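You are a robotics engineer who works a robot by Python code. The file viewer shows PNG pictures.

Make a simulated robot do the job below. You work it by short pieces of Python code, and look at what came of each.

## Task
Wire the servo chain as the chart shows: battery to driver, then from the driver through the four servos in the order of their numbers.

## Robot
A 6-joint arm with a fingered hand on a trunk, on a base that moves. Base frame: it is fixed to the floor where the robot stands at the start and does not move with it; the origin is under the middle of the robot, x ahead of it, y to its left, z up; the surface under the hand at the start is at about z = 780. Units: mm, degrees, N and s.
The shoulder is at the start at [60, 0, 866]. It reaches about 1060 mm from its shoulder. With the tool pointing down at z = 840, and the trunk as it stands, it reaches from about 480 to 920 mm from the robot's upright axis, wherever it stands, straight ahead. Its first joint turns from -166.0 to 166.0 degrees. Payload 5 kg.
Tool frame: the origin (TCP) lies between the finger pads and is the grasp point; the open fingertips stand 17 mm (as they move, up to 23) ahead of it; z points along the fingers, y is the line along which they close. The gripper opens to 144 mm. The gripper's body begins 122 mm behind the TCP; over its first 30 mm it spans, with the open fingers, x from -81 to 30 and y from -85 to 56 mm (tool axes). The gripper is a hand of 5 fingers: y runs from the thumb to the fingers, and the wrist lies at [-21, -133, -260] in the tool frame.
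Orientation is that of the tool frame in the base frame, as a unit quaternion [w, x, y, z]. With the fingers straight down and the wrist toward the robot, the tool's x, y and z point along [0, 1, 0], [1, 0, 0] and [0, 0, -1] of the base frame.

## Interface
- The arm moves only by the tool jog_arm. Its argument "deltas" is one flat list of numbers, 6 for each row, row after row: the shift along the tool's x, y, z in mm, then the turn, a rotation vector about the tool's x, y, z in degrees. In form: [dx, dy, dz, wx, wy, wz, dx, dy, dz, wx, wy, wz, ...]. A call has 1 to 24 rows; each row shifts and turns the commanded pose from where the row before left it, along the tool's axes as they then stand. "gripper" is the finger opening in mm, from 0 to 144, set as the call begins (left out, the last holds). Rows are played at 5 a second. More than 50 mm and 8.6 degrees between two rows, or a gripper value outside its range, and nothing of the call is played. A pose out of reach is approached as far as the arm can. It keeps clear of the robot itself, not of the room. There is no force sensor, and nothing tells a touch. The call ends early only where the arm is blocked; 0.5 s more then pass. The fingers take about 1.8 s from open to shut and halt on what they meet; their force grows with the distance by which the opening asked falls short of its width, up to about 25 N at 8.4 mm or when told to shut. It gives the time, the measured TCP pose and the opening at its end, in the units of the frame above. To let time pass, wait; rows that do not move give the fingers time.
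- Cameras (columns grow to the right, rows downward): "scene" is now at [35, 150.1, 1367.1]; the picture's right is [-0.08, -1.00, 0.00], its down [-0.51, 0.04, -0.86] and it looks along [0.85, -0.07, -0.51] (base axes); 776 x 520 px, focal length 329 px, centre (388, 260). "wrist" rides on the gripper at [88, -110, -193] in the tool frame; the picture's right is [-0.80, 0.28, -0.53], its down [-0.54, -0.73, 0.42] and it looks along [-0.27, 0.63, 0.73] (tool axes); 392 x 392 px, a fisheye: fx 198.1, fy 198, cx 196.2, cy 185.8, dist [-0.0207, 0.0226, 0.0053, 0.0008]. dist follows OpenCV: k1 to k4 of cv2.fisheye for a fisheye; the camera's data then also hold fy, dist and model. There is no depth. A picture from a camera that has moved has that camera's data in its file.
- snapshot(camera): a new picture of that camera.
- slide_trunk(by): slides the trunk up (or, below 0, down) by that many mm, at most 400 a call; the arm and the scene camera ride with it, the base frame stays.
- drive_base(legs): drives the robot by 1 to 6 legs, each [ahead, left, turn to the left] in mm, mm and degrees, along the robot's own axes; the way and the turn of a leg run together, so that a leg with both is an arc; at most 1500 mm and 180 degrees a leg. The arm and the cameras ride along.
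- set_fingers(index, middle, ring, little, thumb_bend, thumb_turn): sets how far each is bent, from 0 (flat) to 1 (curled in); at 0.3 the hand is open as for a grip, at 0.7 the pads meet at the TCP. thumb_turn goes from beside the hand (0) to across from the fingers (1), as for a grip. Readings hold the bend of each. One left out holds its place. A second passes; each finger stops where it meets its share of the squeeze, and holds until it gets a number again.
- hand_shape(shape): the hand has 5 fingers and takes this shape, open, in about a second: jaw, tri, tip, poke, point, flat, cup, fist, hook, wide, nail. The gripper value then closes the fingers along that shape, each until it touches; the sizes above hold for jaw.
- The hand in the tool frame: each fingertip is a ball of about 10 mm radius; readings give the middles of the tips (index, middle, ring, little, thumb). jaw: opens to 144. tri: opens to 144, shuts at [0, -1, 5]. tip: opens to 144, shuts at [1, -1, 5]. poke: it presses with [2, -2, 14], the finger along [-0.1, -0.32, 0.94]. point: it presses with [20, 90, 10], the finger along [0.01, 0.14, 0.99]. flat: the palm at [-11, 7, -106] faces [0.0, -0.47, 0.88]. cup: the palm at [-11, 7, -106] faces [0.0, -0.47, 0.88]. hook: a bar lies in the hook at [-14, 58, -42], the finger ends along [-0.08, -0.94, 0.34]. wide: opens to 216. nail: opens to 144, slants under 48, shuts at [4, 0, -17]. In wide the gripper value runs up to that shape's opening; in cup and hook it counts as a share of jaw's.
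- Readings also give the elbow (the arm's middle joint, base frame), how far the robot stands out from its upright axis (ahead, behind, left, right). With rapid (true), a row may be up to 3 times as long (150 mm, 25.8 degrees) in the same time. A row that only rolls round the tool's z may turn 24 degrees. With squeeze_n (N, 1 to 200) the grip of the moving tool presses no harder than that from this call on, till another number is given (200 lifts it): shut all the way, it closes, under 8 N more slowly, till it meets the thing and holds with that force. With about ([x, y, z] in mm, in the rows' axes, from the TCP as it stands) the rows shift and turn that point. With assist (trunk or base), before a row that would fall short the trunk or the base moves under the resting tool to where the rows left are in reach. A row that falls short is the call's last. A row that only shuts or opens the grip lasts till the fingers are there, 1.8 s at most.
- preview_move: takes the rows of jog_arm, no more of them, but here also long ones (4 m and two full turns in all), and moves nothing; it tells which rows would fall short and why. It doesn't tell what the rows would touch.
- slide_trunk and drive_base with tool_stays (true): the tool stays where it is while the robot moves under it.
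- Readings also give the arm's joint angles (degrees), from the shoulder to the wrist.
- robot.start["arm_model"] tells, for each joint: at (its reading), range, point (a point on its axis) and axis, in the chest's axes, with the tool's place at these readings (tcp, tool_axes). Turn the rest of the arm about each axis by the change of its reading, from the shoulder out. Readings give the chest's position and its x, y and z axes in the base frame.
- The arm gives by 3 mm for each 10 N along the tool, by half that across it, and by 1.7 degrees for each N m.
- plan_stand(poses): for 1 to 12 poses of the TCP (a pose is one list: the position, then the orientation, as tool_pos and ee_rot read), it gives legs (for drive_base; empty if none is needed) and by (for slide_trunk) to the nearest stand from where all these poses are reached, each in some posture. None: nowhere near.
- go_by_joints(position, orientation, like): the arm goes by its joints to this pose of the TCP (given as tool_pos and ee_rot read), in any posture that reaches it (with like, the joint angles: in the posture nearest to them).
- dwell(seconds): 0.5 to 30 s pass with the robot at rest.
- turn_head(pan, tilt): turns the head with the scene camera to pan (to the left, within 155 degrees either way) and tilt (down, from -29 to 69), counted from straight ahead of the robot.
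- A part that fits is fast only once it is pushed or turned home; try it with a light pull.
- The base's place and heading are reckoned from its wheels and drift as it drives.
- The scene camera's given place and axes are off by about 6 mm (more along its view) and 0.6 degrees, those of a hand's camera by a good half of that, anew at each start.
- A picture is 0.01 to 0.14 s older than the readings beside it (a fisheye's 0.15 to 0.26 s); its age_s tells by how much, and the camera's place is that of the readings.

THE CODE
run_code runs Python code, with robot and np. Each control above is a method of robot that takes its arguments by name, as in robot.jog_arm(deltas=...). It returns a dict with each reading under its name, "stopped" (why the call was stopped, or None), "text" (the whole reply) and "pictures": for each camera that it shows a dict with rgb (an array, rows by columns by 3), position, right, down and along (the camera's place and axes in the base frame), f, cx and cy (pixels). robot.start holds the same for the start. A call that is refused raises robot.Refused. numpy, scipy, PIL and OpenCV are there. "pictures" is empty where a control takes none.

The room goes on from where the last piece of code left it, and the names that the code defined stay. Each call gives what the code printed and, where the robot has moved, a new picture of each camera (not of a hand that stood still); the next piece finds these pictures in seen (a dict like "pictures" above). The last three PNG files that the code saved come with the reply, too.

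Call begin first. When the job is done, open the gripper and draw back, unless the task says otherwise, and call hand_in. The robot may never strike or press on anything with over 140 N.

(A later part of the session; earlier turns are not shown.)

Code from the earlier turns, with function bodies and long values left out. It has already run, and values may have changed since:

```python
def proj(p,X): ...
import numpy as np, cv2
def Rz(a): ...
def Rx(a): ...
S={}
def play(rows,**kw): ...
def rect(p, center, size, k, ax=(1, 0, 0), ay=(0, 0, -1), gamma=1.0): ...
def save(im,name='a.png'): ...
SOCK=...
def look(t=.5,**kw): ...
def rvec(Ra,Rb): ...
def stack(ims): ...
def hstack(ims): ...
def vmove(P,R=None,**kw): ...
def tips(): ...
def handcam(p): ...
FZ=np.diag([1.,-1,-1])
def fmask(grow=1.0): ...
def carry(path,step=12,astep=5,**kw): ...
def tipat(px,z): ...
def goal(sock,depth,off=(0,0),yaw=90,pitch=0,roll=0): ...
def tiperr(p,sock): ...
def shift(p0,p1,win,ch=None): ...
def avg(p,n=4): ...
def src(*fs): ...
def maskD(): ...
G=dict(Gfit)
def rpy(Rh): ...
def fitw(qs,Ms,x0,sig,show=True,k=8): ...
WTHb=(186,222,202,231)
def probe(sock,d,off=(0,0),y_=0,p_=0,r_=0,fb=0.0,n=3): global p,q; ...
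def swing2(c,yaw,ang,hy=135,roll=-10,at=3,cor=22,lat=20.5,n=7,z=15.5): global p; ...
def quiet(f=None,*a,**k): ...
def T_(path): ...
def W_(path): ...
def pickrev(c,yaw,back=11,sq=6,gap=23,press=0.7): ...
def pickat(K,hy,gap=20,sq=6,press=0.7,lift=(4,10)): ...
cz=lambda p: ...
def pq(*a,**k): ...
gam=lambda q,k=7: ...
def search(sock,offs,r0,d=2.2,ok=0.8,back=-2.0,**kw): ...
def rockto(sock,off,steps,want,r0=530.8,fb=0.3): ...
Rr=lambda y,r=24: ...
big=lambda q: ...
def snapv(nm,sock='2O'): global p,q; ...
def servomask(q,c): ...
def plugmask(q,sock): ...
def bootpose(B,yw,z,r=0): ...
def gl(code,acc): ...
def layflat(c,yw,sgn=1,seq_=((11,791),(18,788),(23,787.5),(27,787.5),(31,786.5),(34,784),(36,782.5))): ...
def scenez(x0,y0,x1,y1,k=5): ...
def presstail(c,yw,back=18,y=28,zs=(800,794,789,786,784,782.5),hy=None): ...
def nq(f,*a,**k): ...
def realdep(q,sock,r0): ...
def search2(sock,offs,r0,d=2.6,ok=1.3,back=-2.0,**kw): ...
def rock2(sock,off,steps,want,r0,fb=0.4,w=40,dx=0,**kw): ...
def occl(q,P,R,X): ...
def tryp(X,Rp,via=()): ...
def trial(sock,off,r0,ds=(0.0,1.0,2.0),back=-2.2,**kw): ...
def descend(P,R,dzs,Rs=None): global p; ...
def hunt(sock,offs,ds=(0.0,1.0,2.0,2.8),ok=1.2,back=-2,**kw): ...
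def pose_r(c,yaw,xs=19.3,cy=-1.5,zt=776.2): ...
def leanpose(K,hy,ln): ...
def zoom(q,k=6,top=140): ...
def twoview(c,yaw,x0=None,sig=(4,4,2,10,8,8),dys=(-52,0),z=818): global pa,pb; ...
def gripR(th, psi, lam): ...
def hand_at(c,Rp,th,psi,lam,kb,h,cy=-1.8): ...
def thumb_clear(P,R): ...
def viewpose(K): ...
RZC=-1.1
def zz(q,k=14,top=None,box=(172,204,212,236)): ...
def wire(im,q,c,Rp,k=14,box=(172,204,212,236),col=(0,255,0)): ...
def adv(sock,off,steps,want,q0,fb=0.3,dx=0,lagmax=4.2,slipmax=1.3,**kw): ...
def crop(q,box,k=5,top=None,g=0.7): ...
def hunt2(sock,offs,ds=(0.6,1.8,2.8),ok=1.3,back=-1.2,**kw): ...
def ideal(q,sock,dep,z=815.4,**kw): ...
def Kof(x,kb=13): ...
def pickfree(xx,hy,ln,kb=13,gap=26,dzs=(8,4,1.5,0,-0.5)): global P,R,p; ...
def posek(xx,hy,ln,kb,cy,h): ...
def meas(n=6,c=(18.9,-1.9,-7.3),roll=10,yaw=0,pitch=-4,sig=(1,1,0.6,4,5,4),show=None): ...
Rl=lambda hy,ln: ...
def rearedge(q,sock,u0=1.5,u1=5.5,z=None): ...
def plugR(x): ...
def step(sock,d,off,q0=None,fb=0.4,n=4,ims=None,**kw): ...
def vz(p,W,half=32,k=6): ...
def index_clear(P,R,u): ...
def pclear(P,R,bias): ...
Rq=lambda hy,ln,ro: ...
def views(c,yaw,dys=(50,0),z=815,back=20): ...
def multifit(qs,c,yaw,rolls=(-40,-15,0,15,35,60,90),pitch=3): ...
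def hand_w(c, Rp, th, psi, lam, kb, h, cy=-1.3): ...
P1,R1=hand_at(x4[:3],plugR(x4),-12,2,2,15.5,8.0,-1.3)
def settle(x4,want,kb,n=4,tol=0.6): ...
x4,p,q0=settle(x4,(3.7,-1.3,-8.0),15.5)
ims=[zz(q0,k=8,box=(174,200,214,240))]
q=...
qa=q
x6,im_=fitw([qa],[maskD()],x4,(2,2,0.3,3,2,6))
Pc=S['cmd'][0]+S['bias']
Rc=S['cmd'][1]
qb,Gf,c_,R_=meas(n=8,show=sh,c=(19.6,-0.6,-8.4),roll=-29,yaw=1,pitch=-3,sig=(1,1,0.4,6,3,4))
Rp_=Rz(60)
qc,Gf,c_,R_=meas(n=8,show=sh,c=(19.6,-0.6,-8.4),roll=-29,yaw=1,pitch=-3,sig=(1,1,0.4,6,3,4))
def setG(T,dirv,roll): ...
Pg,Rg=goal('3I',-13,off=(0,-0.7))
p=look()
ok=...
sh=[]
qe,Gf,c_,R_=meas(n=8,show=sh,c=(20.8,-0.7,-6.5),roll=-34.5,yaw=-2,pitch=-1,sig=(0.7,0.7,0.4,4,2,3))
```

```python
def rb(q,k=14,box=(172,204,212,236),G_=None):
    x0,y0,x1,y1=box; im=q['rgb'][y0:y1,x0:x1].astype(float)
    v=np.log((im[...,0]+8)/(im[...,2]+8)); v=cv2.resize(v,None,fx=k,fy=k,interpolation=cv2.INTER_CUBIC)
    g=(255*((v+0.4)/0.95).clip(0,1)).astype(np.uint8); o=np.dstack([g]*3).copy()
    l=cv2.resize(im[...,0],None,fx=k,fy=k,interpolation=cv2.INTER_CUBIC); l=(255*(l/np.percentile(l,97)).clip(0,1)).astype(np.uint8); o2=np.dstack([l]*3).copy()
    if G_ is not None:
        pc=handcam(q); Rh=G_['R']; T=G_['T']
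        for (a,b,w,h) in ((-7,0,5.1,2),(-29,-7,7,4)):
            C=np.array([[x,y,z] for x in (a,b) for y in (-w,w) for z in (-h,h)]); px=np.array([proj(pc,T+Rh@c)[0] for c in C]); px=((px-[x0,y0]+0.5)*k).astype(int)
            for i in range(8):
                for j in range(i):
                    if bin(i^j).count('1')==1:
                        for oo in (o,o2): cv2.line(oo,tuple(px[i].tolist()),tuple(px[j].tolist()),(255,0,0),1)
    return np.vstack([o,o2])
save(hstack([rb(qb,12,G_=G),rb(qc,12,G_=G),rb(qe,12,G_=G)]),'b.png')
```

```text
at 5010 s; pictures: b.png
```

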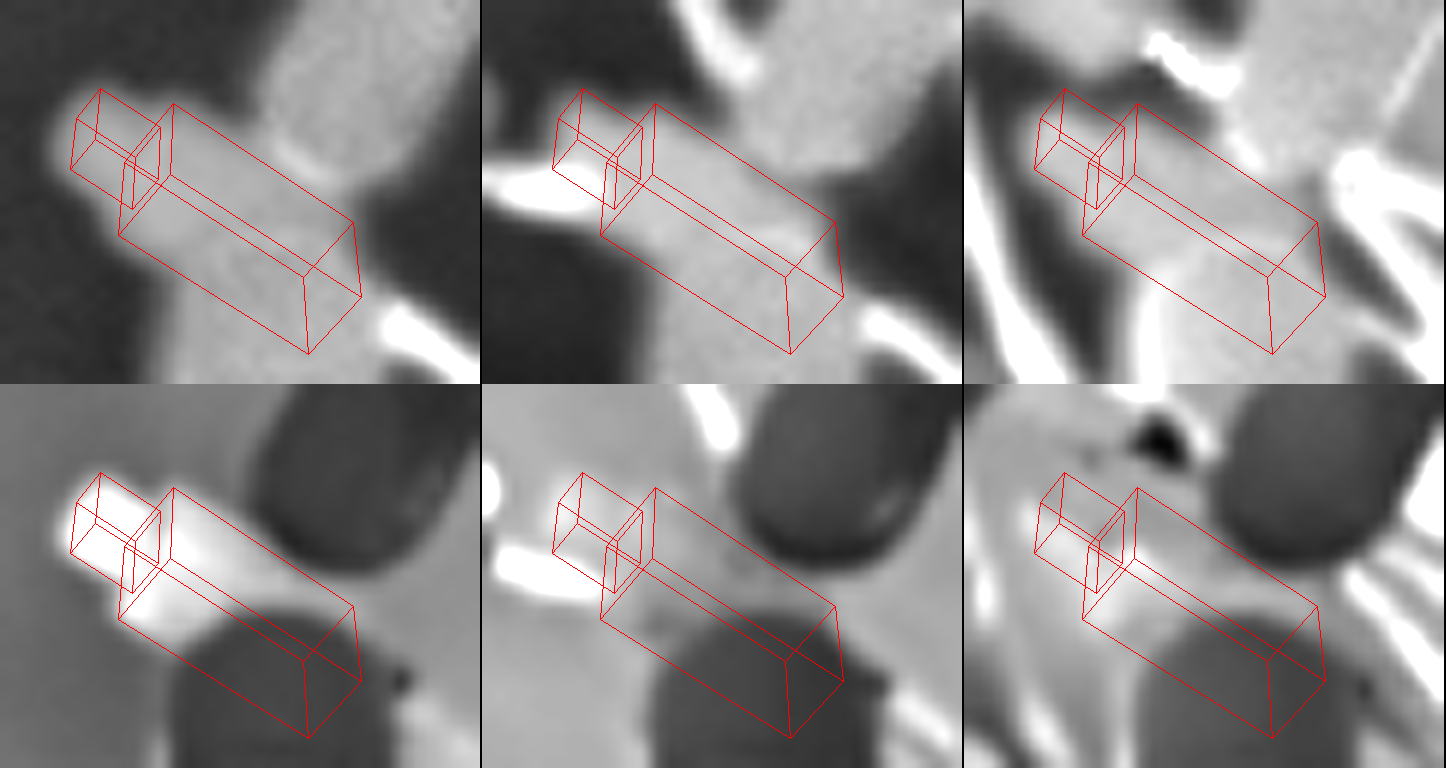

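```python
with quiet(): ok=carry([(Pg+[0,-10,25],Rg),((915,440,862),Rq(70,6,-15)),((870,385,835),Rq(40,8,8))],step=9,astep=4)
sh=[]
for r in (-34,-48):
    qd,Gf,c_,R_=meas(n=8,show=sh,c=(20.8,-0.7,-6.5),roll=r,yaw=-2,pitch=-1,sig=(1,1,0.4,8,3,4))
save(hstack([rb(qb,12,G_=G),rb(qd,12,G_=G)]),'b.png'); save(stack(sh),'c.png')
```

```text
hand [  1.06  -4.11   0.46 -13.9   -1.08  13.65] tip [28.25 -1.28 -7.33] px [178.48 214.39] [183.49 216.87] rms 6.0 con 33
   c [21.4  -0.13 -6.5 ] rpy [-19.6  11.2  -3.3] gap 7.0 ([5.1, 12.8, -15.8], [4.4, -14.2, -17.9], 7.0) Pv [868.4 387.7 835.2] 0
  hand [  1.66  -1.48   1.62 -27.31  -0.3   13.08] tip [28.99 -2.32 -9.3 ] px [178.43 214.26] [183.48 216.86] rms 5.8 con 31
   c [22.12 -1.29 -8.49] rpy [-20.2  10.3  -3.4] gap 7.0 ([5.1, 12.8, -15.8], [4.4, -14.2, -17.9], 7.0) Pv [868.3 387.7 835.1] 0
at 5017 s; pictures: scene, wrist, b.png, c.png
```

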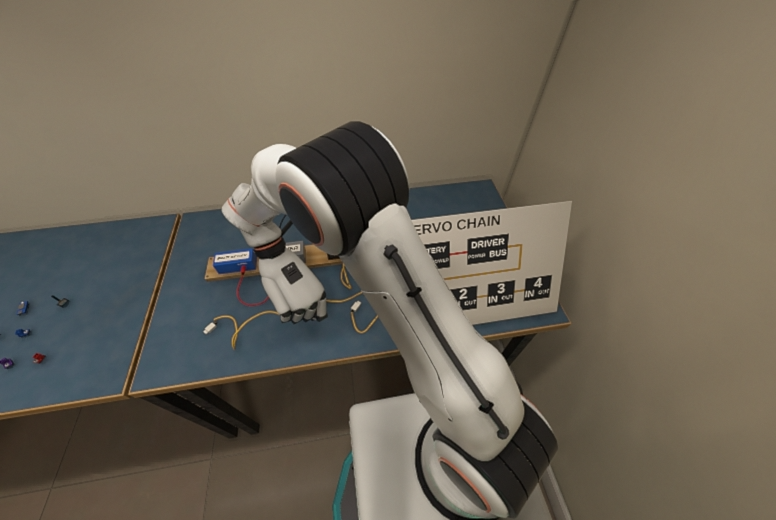

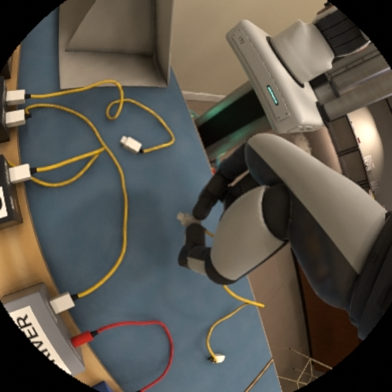

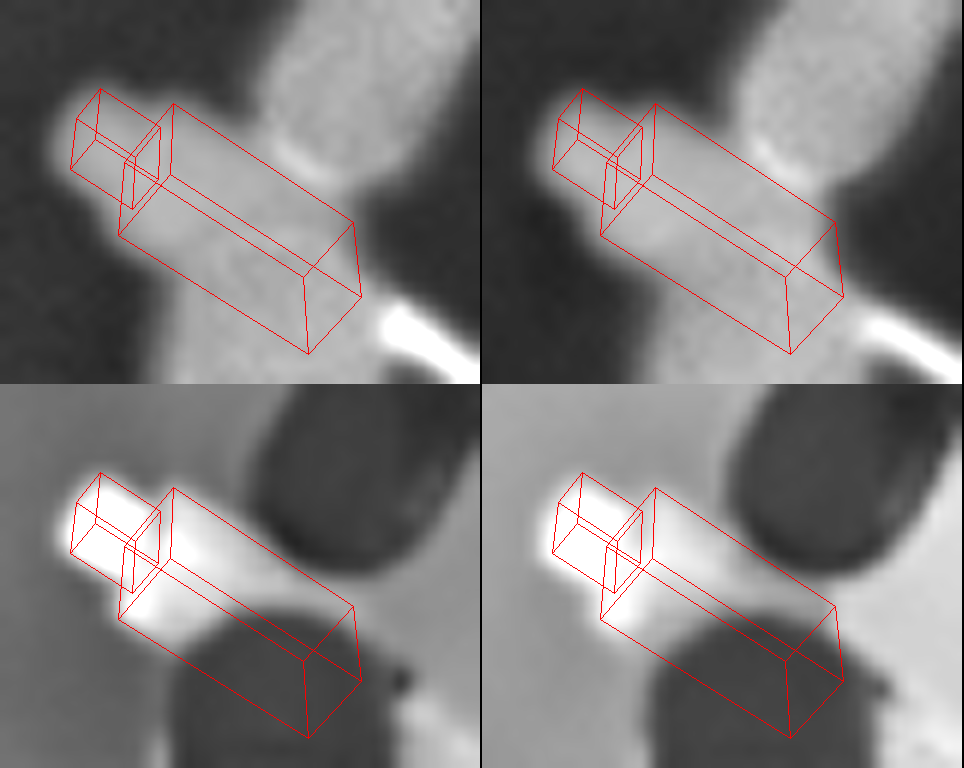

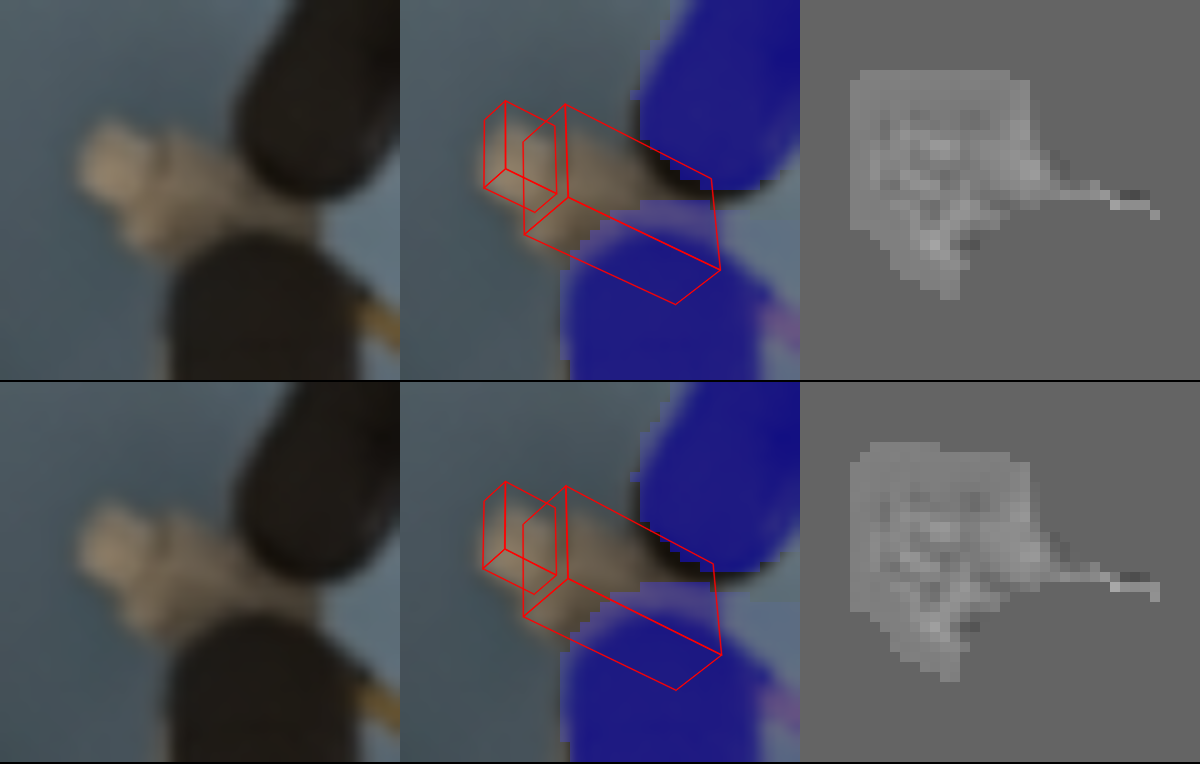

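```python
import inspect; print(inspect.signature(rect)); src(rect)
setG(tipat((178.55,214.45),-6.4),(1,0.035,0.01),-34.5); print(G['T'])
Pg,Rg=goal('3I',-10,off=(0,-0.7))
with quiet(): ok=carry([((915,440,862),Rq(70,6,-15)),(Pg+[-5,-35,45],Rg),(Pg+[0,-8,25],Rg)],step=9,astep=4)
p=look(); S['bias']=p['Pv']-S['cmd'][0]; print(ok,p['nf'])
if ok: ok=descend(Pg,Rg@Rz(RZC),(12,4,1,0))
p=look(); qe=avg(p,8)
save(hstack([rb(qd,12,G_=G),rb(qe,12,G_=G)]),'b.png')
```

```text
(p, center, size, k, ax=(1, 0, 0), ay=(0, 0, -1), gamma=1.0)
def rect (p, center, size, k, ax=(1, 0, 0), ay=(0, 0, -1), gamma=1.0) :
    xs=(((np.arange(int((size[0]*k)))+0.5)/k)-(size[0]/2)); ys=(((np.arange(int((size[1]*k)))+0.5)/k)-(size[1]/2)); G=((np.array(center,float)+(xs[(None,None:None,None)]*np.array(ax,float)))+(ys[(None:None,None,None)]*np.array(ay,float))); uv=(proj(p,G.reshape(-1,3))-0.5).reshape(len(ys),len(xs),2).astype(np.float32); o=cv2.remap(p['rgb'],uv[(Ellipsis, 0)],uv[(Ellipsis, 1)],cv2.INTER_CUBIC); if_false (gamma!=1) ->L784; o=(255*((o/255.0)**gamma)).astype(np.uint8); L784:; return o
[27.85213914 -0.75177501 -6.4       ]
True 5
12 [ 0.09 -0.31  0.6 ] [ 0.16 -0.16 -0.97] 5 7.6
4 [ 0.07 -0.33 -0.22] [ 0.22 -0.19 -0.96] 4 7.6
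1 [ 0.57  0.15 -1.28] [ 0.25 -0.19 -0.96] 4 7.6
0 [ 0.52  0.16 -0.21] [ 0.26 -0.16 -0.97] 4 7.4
at 5030 s; pictures: scene, wrist, b.png
```

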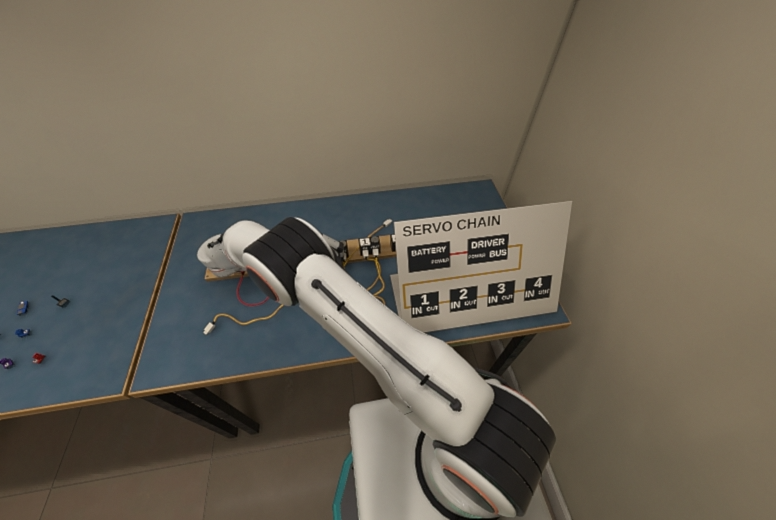

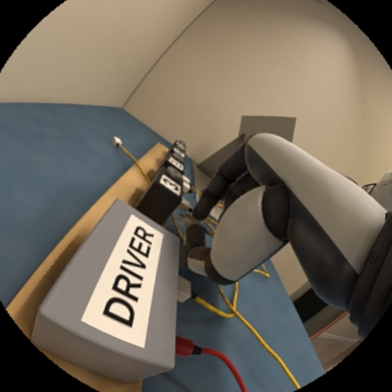

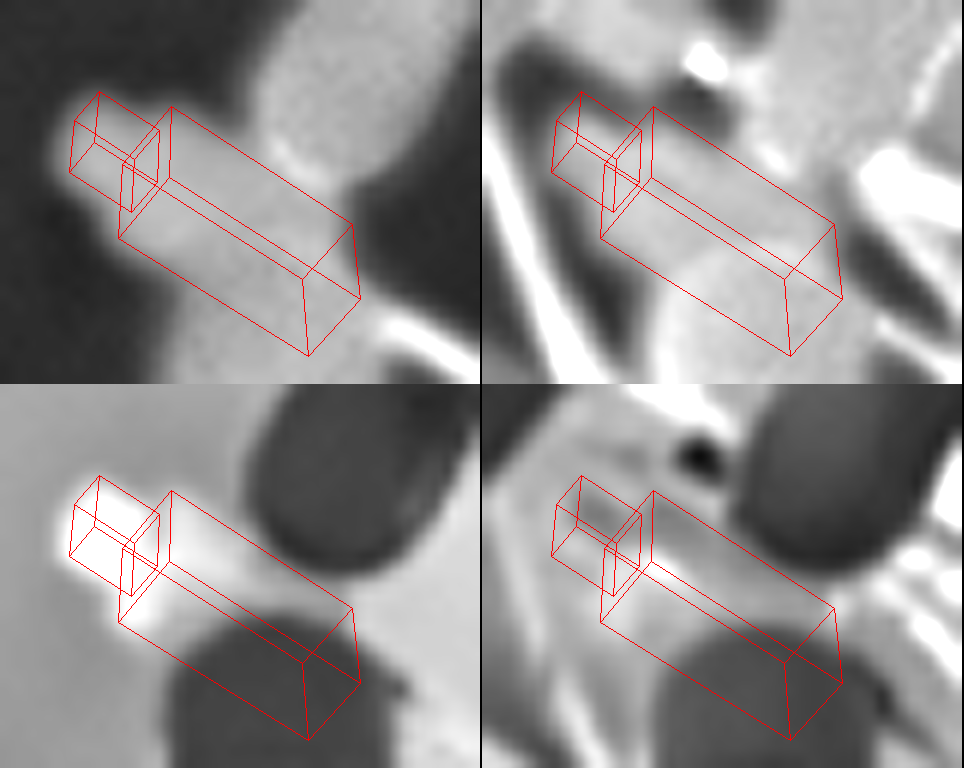

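```python
def sv(q,sock,k=8,du=-7,top=110):
    s_=SOCK[sock]; im=rect(q,(s_[0]+du,555,815.3),(36,28),k,ax=(0,1,0),ay=(0,0,-1)).astype(float)
    im=(255*(im/top).clip(0,1)**0.75).astype(np.uint8)
    for n_ in range(540,573,5):
        x=int((n_-537)*k); cv2.line(im,(x,0),(x,8),(255,255,0),1); cv2.putText(im,str(n_),(x-12,20),0,0.35,(255,255,0),1)
    for z in (811.3,819.3):
        y=int((829.3-z)*k); cv2.line(im,(int(28*k),y),(int(33*k),y),(0,255,0),1)
    cv2.line(im,(int(31*k),int(10*k)),(int(31*k),int(18*k)),(0,255,0),1)
    return im
def grid(ims,n=4): return stack([hstack(ims[i:i+n]) for i in range(0,len(ims),n)])
WBOOT=(202,226,210,235); WBODY=(186,214,198,224)
ref=qe; seq=[]; off=(0,-0.7); S['off']=off; ims=[sv(qe,'3I')]
def st2(sock,d,off,q0,fb=0.4,ims=None,n=5,**kw):
    with quiet(): e=probe(sock,d,off=off,fb=fb,n=1,**kw)
    q=avg(seq[-1],n); b_=shift(q0,q,WBOOT); c_=shift(q0,q,WBODY)
    print('%.1f'%d,'tip',e.round(1),'boot',b_.round(2),'body',c_.round(2),'rot',rvec(seq[-1]['Rv'],S['cmd'][1]@Rz(-RZC)).round(1),tips())
    if ims is not None: ims.append(sv(q,sock))
    return e,q,b_,c_
for d in (-7,-4.5,-3,-2): e,q0,b_,c_=st2('3I',d,off,qe,fb=0.5,ims=ims)
save(grid(ims,3),'a.png')
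```

```text
-7.0 tip [ 0.2 -8.  -0.6] boot [-0.   -0.04] body [0.   0.13] rot [-0.4 -0.2 -0.1] ([5.1, 12.8, -15.8], [2.9, -16.0, -18.0], 7.4)
-4.5 tip [-0.2 -4.7 -0.7] boot [0.17 0.14] body [ 0.02 -0.07] rot [-0.4 -0.2 -0.1] ([5.1, 12.8, -15.8], [2.9, -16.0, -18.0], 7.4)
-3.0 tip [-0.2 -3.9 -0.7] boot [ 0.87 -0.21] body [-0.28 -0.71] rot [-0.4 -0.1 -0. ] ([5.1, 12.8, -15.8], [3.5, -15.4, -19.4], 8.0)
-2.0 tip [-0.4 -3.  -0.8] boot [ 1.1  -0.06] body [-0.17 -0.78] rot [-0.5 -0.1 -0.1] ([5.1, 12.8, -15.8], [3.5, -15.4, -19.4], 8.0)
at 5034 s; pictures: scene, wrist, a.png
```

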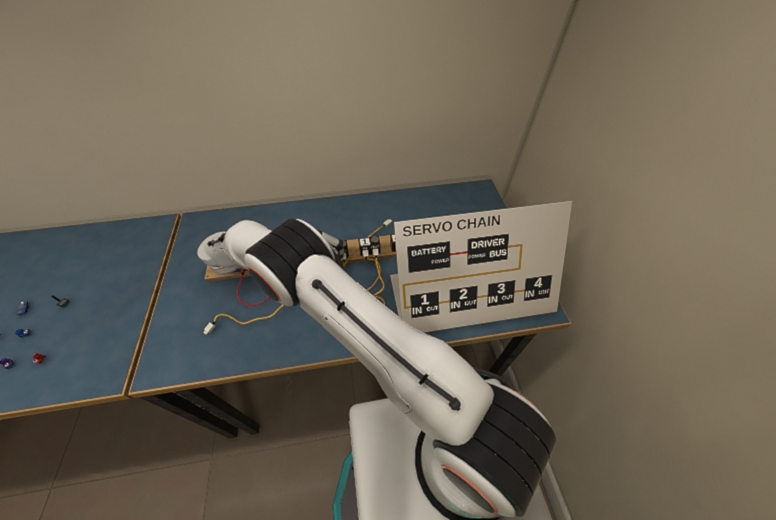

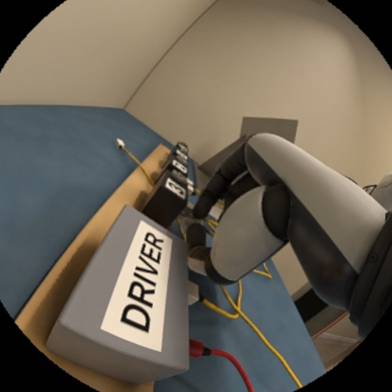

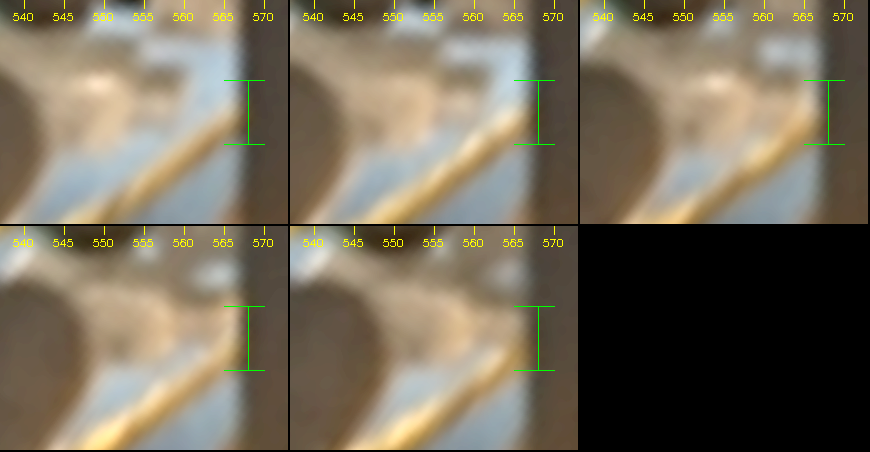

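```python
def big(q,box=(150,190,250,320),k=6,top=150):
    x0,y0,x1,y1=box; im=q['rgb'][y0:y1,x0:x1].astype(float)
    return cv2.resize((255*(im/top).clip(0,1)**0.6).astype(np.uint8),None,fx=k,fy=k,interpolation=cv2.INTER_CUBIC)
qn=avg(look(),8)
e,q,b_,c_=st2('3I',-8,off,qe,fb=0.3,n=8)
save(hstack([big(qn),big(q)]),'a.png')
WK=(176,250,200,280); print(shift(qe,qn,WK),shift(qe,q,WK),shift(qe,qn,WTHb),shift(qe,q,WTHb),shift(qe,qn,(200,200,215,214)),shift(qe,q,(200,200,215,214)))
```

```text
-8.0 tip [ 0.6 -8.3 -0.5] boot [ 0.41 -0.11] body [-0.47 -0.74] rot [-0.4 -0.1 -0.1] ([5.1, 12.8, -15.8], [4.1, -14.9, -18.1], 8.0)
[-1.06933245 -0.98872218] [0.68281109 0.22998131] [ 0.44774327 -0.80147782] [ 0.29226902 -0.50474183] [-0.36117719 -0.93525064] [ 0.02226774 -0.57637977]
at 5037 s; pictures: scene, wrist, a.png
```

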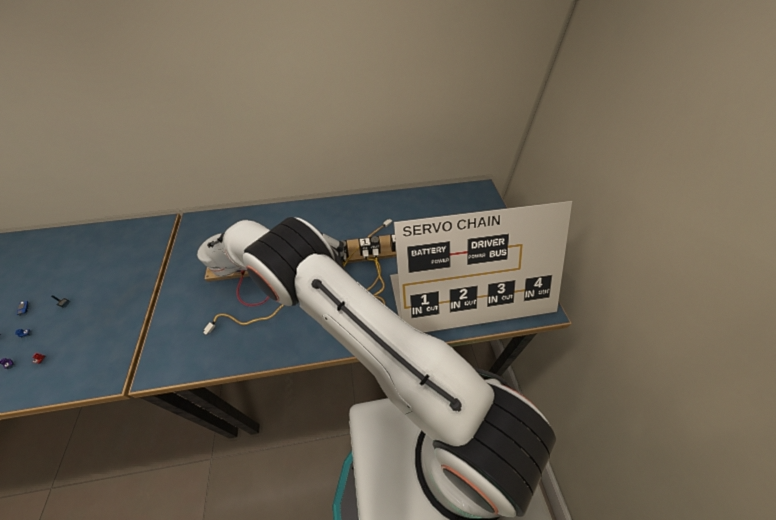

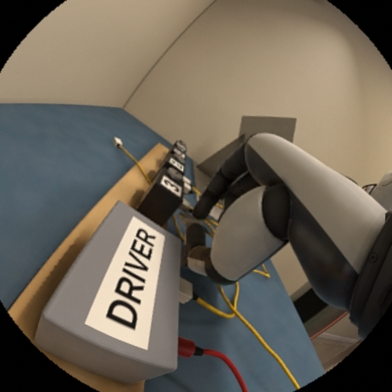

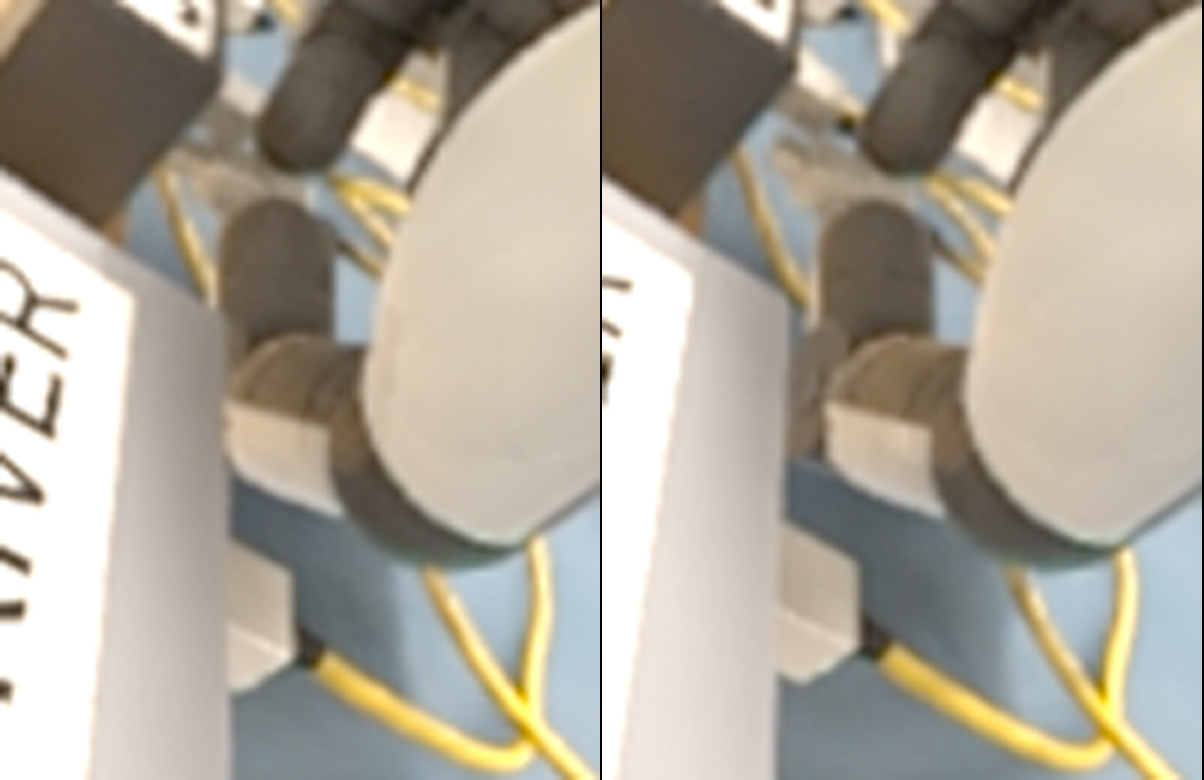

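```python
WIX2=(200,200,215,214); WTH2=(190,222,204,232)
def fs(q0,q): return shift(q0,q,WTH2).round(2),shift(q0,q,WIX2).round(2),shift(q0,q,WBOOT).round(2)
for zo in (6.5,-0.7):
    with quiet(): probe('3I',-9,off=(0,zo),fb=0.3,n=1)
    qr=avg(seq[-1],5)
    for d in (-6,-4,-2.5,-1.5):
        with quiet(): e=probe('3I',d,off=(0,zo),fb=0.3,n=1)
        print(zo,d,e.round(1),fs(qr,avg(seq[-1],5)),tips())
    with quiet(): probe('3I',-9,off=(0,zo),fb=0.3,n=1)
```

```text
6.5 -6 [-0.2 -7.2  6.8] (array([ 0.06, -0.02]), array([ 0.08, -0.04]), array([0.68, 0.07])) ([5.1, 12.8, -15.8], [4.1, -14.9, -18.1], 8.0)
6.5 -4 [-0.1 -5.1  6.9] (array([ 0.21, -0.44]), array([0.03, 0.08]), array([0.91, 0.11])) ([5.1, 12.8, -15.8], [4.1, -14.9, -18.1], 8.0)
6.5 -2.5 [-0.  -4.1  6.8] (array([ 0.11, -0.61]), array([-0.01,  0.1 ]), array([ 1.03, -0.02])) ([5.1, 12.8, -15.8], [4.1, -14.9, -18.1], 8.0)
6.5 -1.5 [-0.  -3.3  6.7] (array([ 0.4 , -0.61]), array([0.01, 0.  ]), array([ 0.84, -0.39])) ([5.1, 12.8, -15.8], [4.1, -14.9, -18.1], 8.0)
-0.7 -6 [ 0.1 -7.3 -0.9] (array([0.08, 0.03]), array([-0.01,  0.02]), array([-0.23, -0.14])) ([5.1, 12.8, -15.8], [4.1, -14.9, -18.1], 8.0)
-0.7 -4 [ 0.2 -5.3 -1. ] (array([-0.01,  0.03]), array([ 0.03, -0.  ]), array([-0.21, -0.16])) ([5.1, 12.8, -15.8], [4.1, -14.9, -18.1], 8.0)
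-0.7 -2.5 [ 0.3 -4.3 -1. ] (array([ 0.03, -0.05]), array([ 0.01, -0.01]), array([-0.31, -0.26])) ([5.1, 12.8, -15.8], [4.1, -14.9, -18.1], 8.0)
-0.7 -1.5 [ 0.4 -3.1 -0.7] (array([ 0.01, -0.  ]), array([ 0.04, -0.04]), array([-0.16, -0.18])) ([5.1, 12.8, -15.8], [4.1, -14.9, -18.1], 8.0)
at 5055 s; pictures: scene, wrist
```

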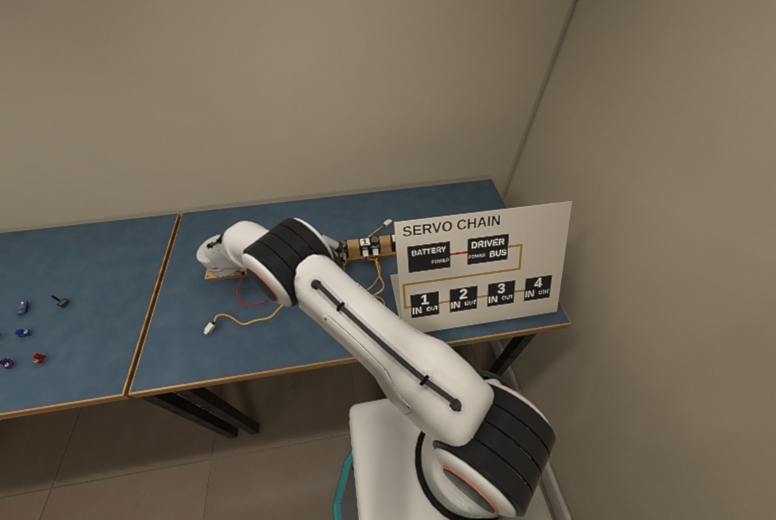

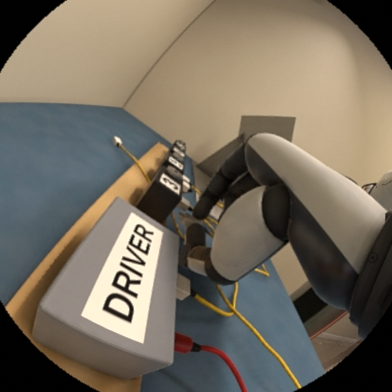

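```python
p=look(); q=avg(p,12); print(tiperr(p,'3I').round(2))
def sv2(q,u,k=14,n0=552,top=110):
    im=rect(q,(u,n0,815.3),(36,24),k,ax=(0,1,0),ay=(0,0,-1)).astype(float)
    im=(255*(im/top).clip(0,1)**0.9).astype(np.uint8)
    for z in (811.3,813.3,817.3,819.3):
        y=int((827.3-z)*k)
        for x in range(0,36*k,24): cv2.line(im,(x,y),(x+4,y),(0,255,0),1)
    for n_ in range(540,570,5):
        x=int((n_-n0+18)*k); cv2.line(im,(x,0),(x,8),(255,255,0),1); cv2.putText(im,str(n_),(x-12,20),0,0.4,(255,255,0),1)
    return im
save(stack([hstack([sv2(q,944),sv2(q,974)]),hstack([rb(q,12,G_=G)])]),'a.png')
```

```text
[ -1.14 -10.43  -1.21]
at 5055 s; pictures: scene, wrist, a.png
```

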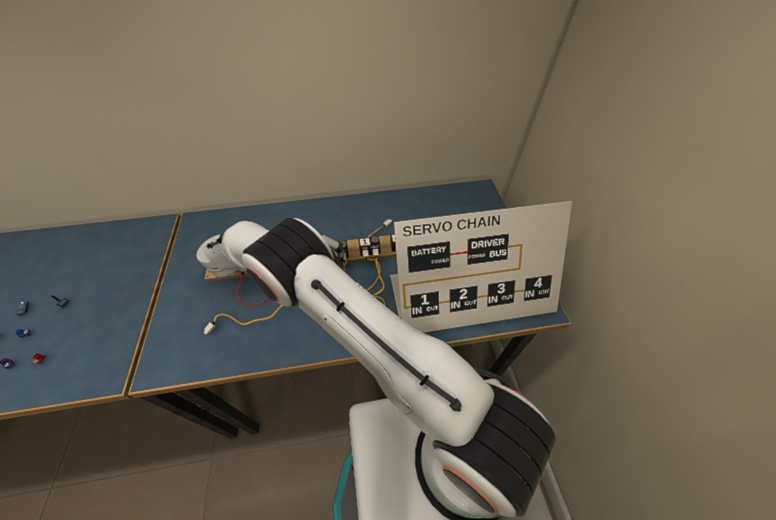

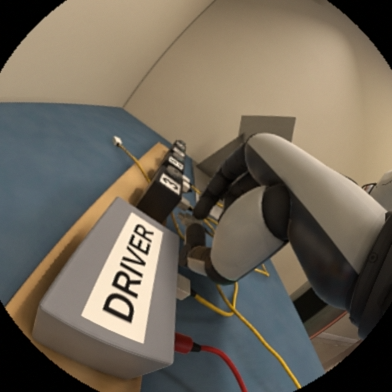

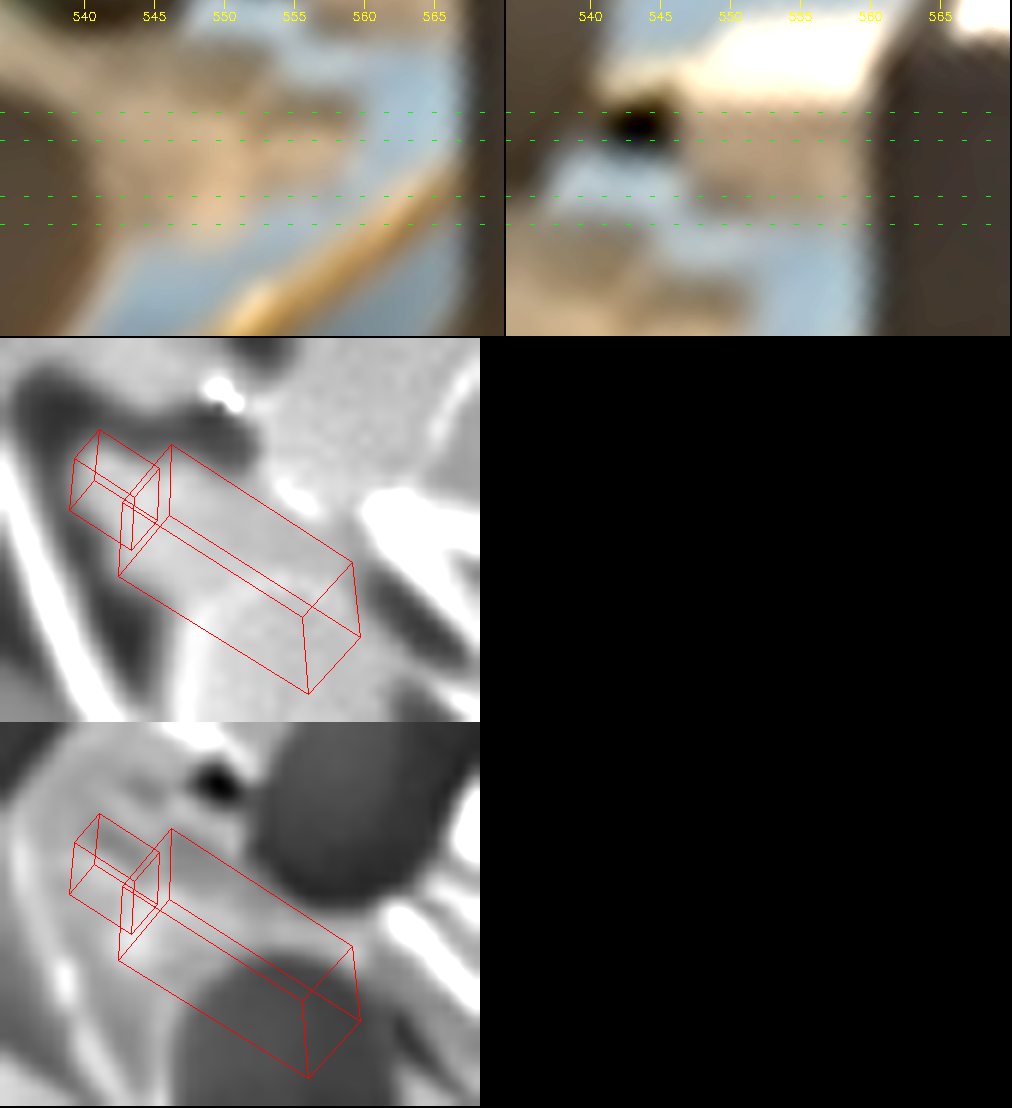

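```python
S['bias']=S['bias']+np.array([0,-1.0,0]); off=(0,-0.55); WBOOT=(202,226,209,234)
for d in (-6,-3.5,-2.2,-1.5):
    with quiet(): e=probe('3I',d,off=off,fb=0.5,n=1)
print(e.round(2)); q0=avg(seq[-1],8); ims=[sv(q0,'3I')]; zs=[zz(q0,k=7,top=100)]
for d in (-0.3,0.7,1.6,2.4):
    with quiet(): e=probe('3I',d,off=off,fb=0.3,n=1)
    q=avg(seq[-1],6); f=fs(q0,q); print(d,e.round(1),f,tips()); ims.append(sv(q,'3I')); zs.append(zz(q,k=7,top=100))
    if np.hypot(*f[2])>0.7 or d-e[1]>1.6: break
save(grid(ims,5),'a.png'); save(grid(zs,5),'b.png')
```

```text
[ 0.51 -1.74 -0.52]
-0.3 [-0.5 -0.9 -0.6] (array([ 0.11, -0.03]), array([ 0.05, -0.1 ]), array([0.06, 0.16])) ([5.1, 12.8, -15.8], [4.1, -14.9, -18.1], 8.0)
0.7 [-0.2 -0.  -0.7] (array([ 0.13, -0.03]), array([ 0.06, -0.08]), array([-0.  ,  0.18])) ([5.1, 12.8, -15.8], [4.1, -14.9, -18.1], 8.0)
1.6 [-0.3  1.4 -1.3] (array([ 0.2 , -0.08]), array([-0.  , -0.34]), array([-0.29,  0.69])) ([5.1, 12.8, -15.8], [3.4, -14.0, -17.7], 7.2)
at 5064 s; pictures: scene, wrist, a.png, b.png
```

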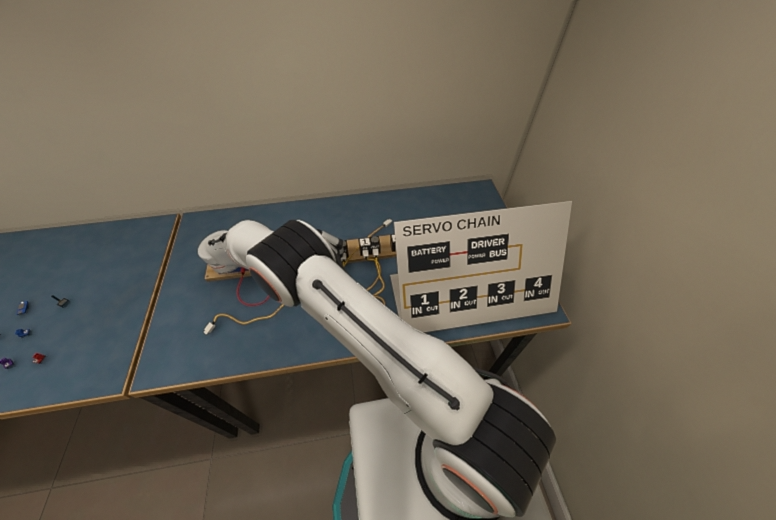

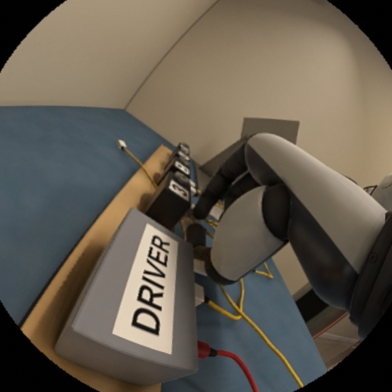

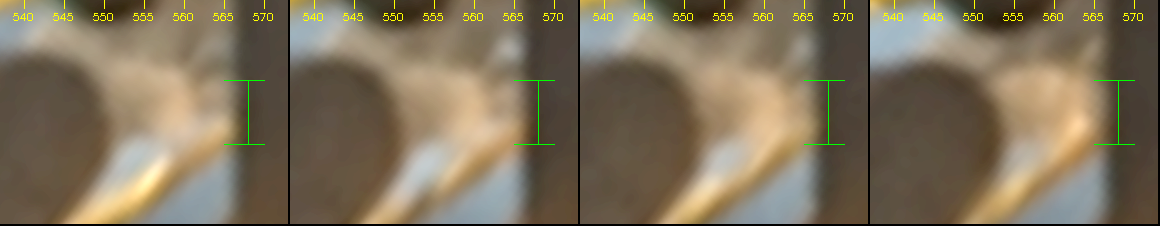

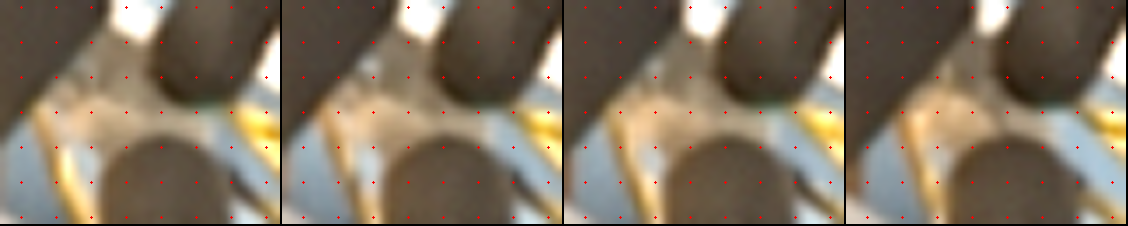

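```python
ims=[sv2(q,944,k=10,n0=556)]; zs=[]
for d in (2.5,3.3):
    with quiet(): e=probe('3I',d,off=(0,-0.4),fb=0.3,n=1)
    q=avg(seq[-1],8); f=fs(q0,q); print(d,e.round(1),f,tips()); ims.append(sv2(q,944,k=10,n0=556)); zs.append(zz(q,k=10,top=100))
    if np.hypot(*f[2])>1.5 or d-e[1]>1.8: break
save(grid(ims,5),'a.png'); save(grid([zz(q0,k=10,top=100)]+zs,5),'b.png')
```

```text
2.5 [-0.5  1.7 -1. ] (array([ 0.29, -0.06]), array([-0.06,  0.6 ]), array([-0.44,  0.75])) ([4.1, 13.1, -16.5], [3.4, -14.0, -17.7], 7.0)
3.3 [ 0.1  1.9 -0.2] (array([0.64, 0.13]), array([-0.17,  0.77]), array([0.55, 0.6 ])) ([5.0, 13.4, -16.1], [3.4, -14.0, -17.7], 7.0)
at 5066 s; pictures: scene, wrist, a.png, b.png
```

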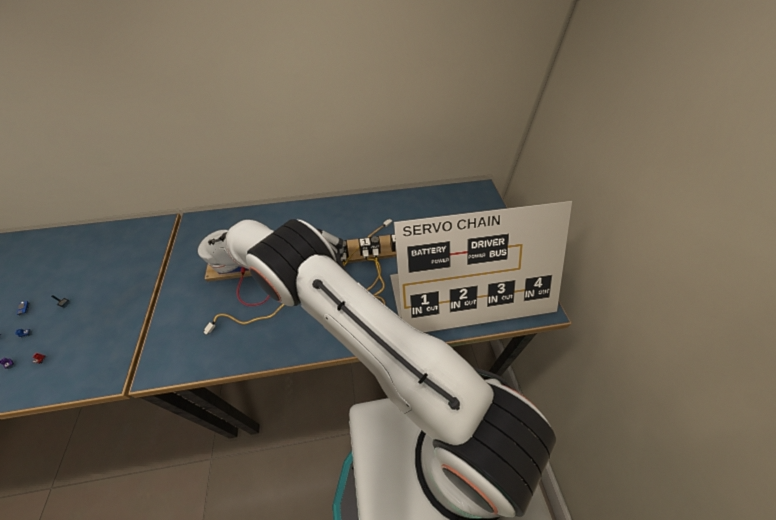

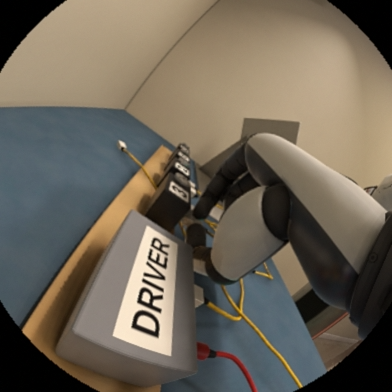

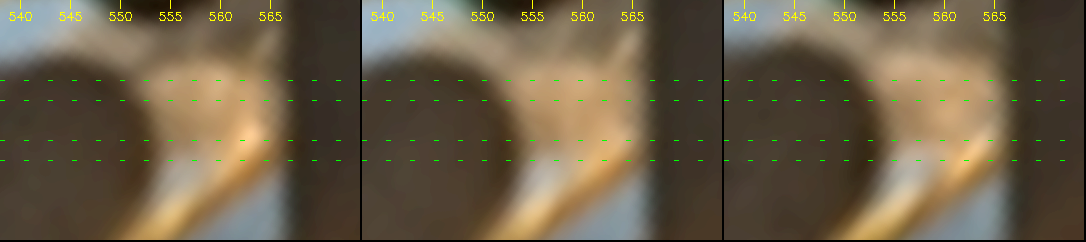

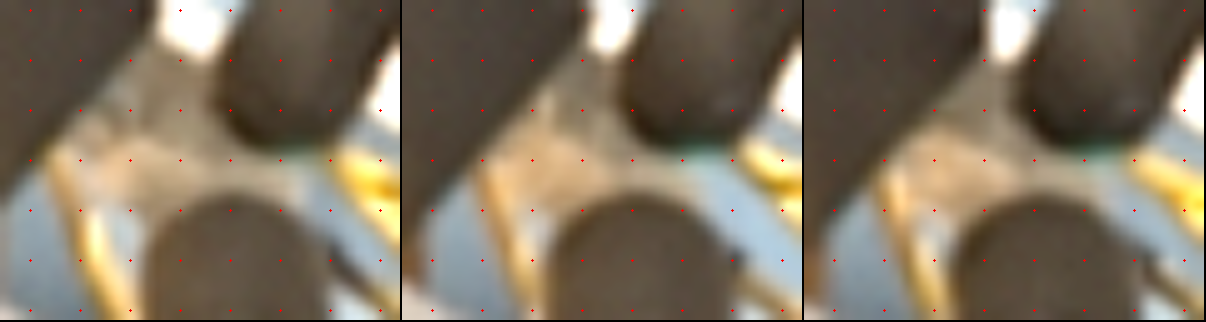

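```python
ims=[]; zs=[]
for d,r_,y_ in ((3.3,0,2),(3.3,2.5,2),(3.6,4.5,2),(3.6,2,2)):
    with quiet(): e=probe('3I',d,off=(0,-0.6),fb=0.3,n=1,r_=r_,y_=y_)
    q=avg(seq[-1],8); f=fs(q0,q); print(d,r_,y_,e.round(1),f,tips(),rvec(seq[-1]['Rv'],S['cmd'][1]@Rz(-RZC)).round(1)); ims.append(sv2(q,944,k=8,n0=556)); zs.append(zz(q,k=7,top=100))
    if np.hypot(*f[2])>1.8: break
save(grid(ims,5),'a.png'); save(grid(zs,5),'b.png')
```

```text
3.3 0 2 [ 0.   2.  -0.1] (array([0.52, 0.06]), array([-0.12,  0.67]), array([0.62, 0.7 ])) ([2.9, 12.7, -16.3], [3.4, -14.0, -17.7], 7.0) [-0.4  0.2 -0.3]
3.3 2.5 2 [-0.1  2.  -0.5] (array([ 0.74, -0.09]), array([ 0.73, -0.44]), array([0.34, 0.61])) ([2.9, 12.7, -16.3], [3.4, -14.0, -17.7], 7.4) [-0.5 -0.  -0.2]
3.6 4.5 2 [-0.4  2.1 -0.2] (array([ 0.44, -0.23]), array([ 1.54, -1.58]), array([0.26, 0.88])) ([5.2, 13.4, -16.0], [3.4, -14.0, -17.7], 7.4) [-0.6 -0.1 -0.2]
3.6 2 2 [-0.5  1.7 -0.6] (array([ 0.28, -0.2 ]), array([ 0.62, -0.27]), array([0.24, 0.78])) ([5.2, 13.4, -16.0], [3.4, -14.0, -17.7], 7.4) [-0.3  0.2 -0.4]
at 5071 s; pictures: scene, wrist, a.png, b.png
```

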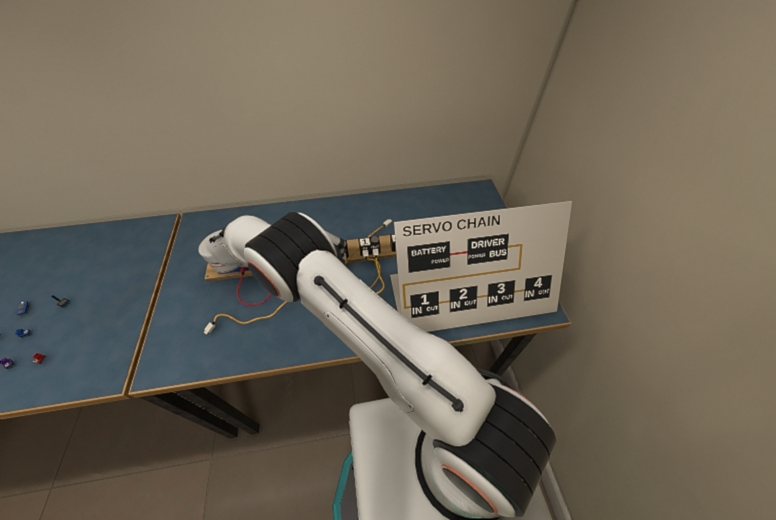

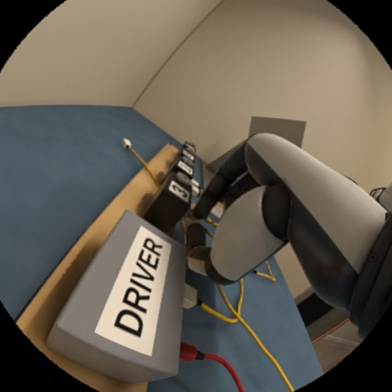

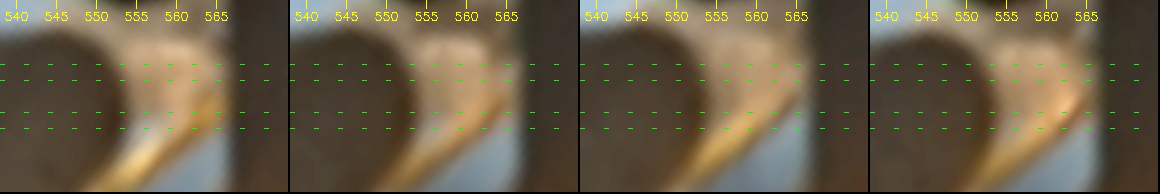

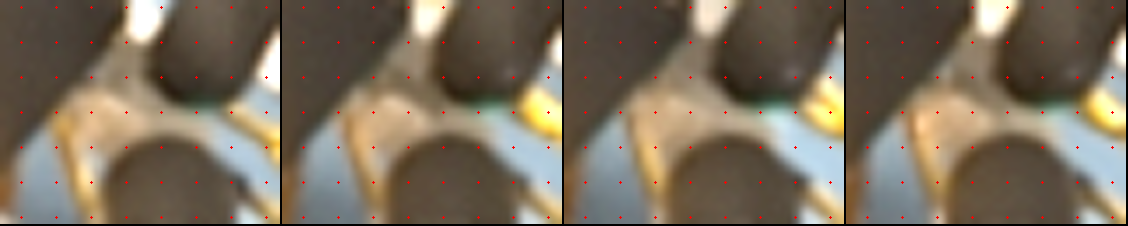

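```python
ims=[]; zs=[]
for d,r_,y_ in ((1.0,0,2),(0.3,-3.5,2),(1.5,-3.5,2),(2.5,-3.5,2),(3.3,-3.5,2)):
    with quiet(): e=probe('3I',d,off=(0,-0.8),fb=0.3,n=1,r_=r_,y_=y_,p_=1.5)
    q=avg(seq[-1],8); f=fs(q0,q); print(d,r_,y_,e.round(1),f,tips(),rvec(seq[-1]['Rv'],S['cmd'][1]@Rz(-RZC)).round(1)); ims.append(sv2(q,944,k=7,n0=556)); zs.append(zz(q,k=6,top=100))
    if np.hypot(*f[2])>1.8: break
save(grid(ims,5),'a.png'); save(grid(zs,5),'b.png')
```

```text
1.0 0 2 [-0.3  0.5 -1.6] (array([ 0.05, -0.2 ]), array([-0.17,  0.75]), array([0.19, 0.6 ])) ([5.2, 13.4, -16.0], [3.4, -15.5, -18.1], 7.4) [-0.4  0.1 -0.3]
0.3 -3.5 2 [-0.  -0.3 -0.7] (array([ 0.15, -0.07]), array([-0.3 ,  0.94]), array([0.09, 0.95])) ([5.2, 13.4, -16.0], [3.4, -15.5, -18.1], 7.4) [-0.9  0.3 -0.1]
1.5 -3.5 2 [-0.   1.2 -0.5] (array([ 0.03, -0.1 ]), array([-0.45,  1.06]), array([0.34, 1.07])) ([5.2, 13.4, -16.0], [3.4, -15.5, -18.1], 7.4) [-0.9  0.2 -0.1]
2.5 -3.5 2 [-0.   1.6 -0.8] (array([ 0.01, -0.11]), array([-0.43,  1.02]), array([0.5 , 1.22])) ([5.2, 13.4, -16.0], [3.4, -15.5, -18.1], 7.4) [-0.9  0.3 -0.1]
3.3 -3.5 2 [-0.1  1.7 -0.8] (array([ 0.05, -0.11]), array([-0.45,  1.04]), array([0.52, 1.16])) ([5.2, 13.4, -16.0], [3.4, -15.5, -18.1], 7.4) [-0.9  0.3 -0.1]
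at 5077 s; pictures: scene, wrist, a.png, b.png
```

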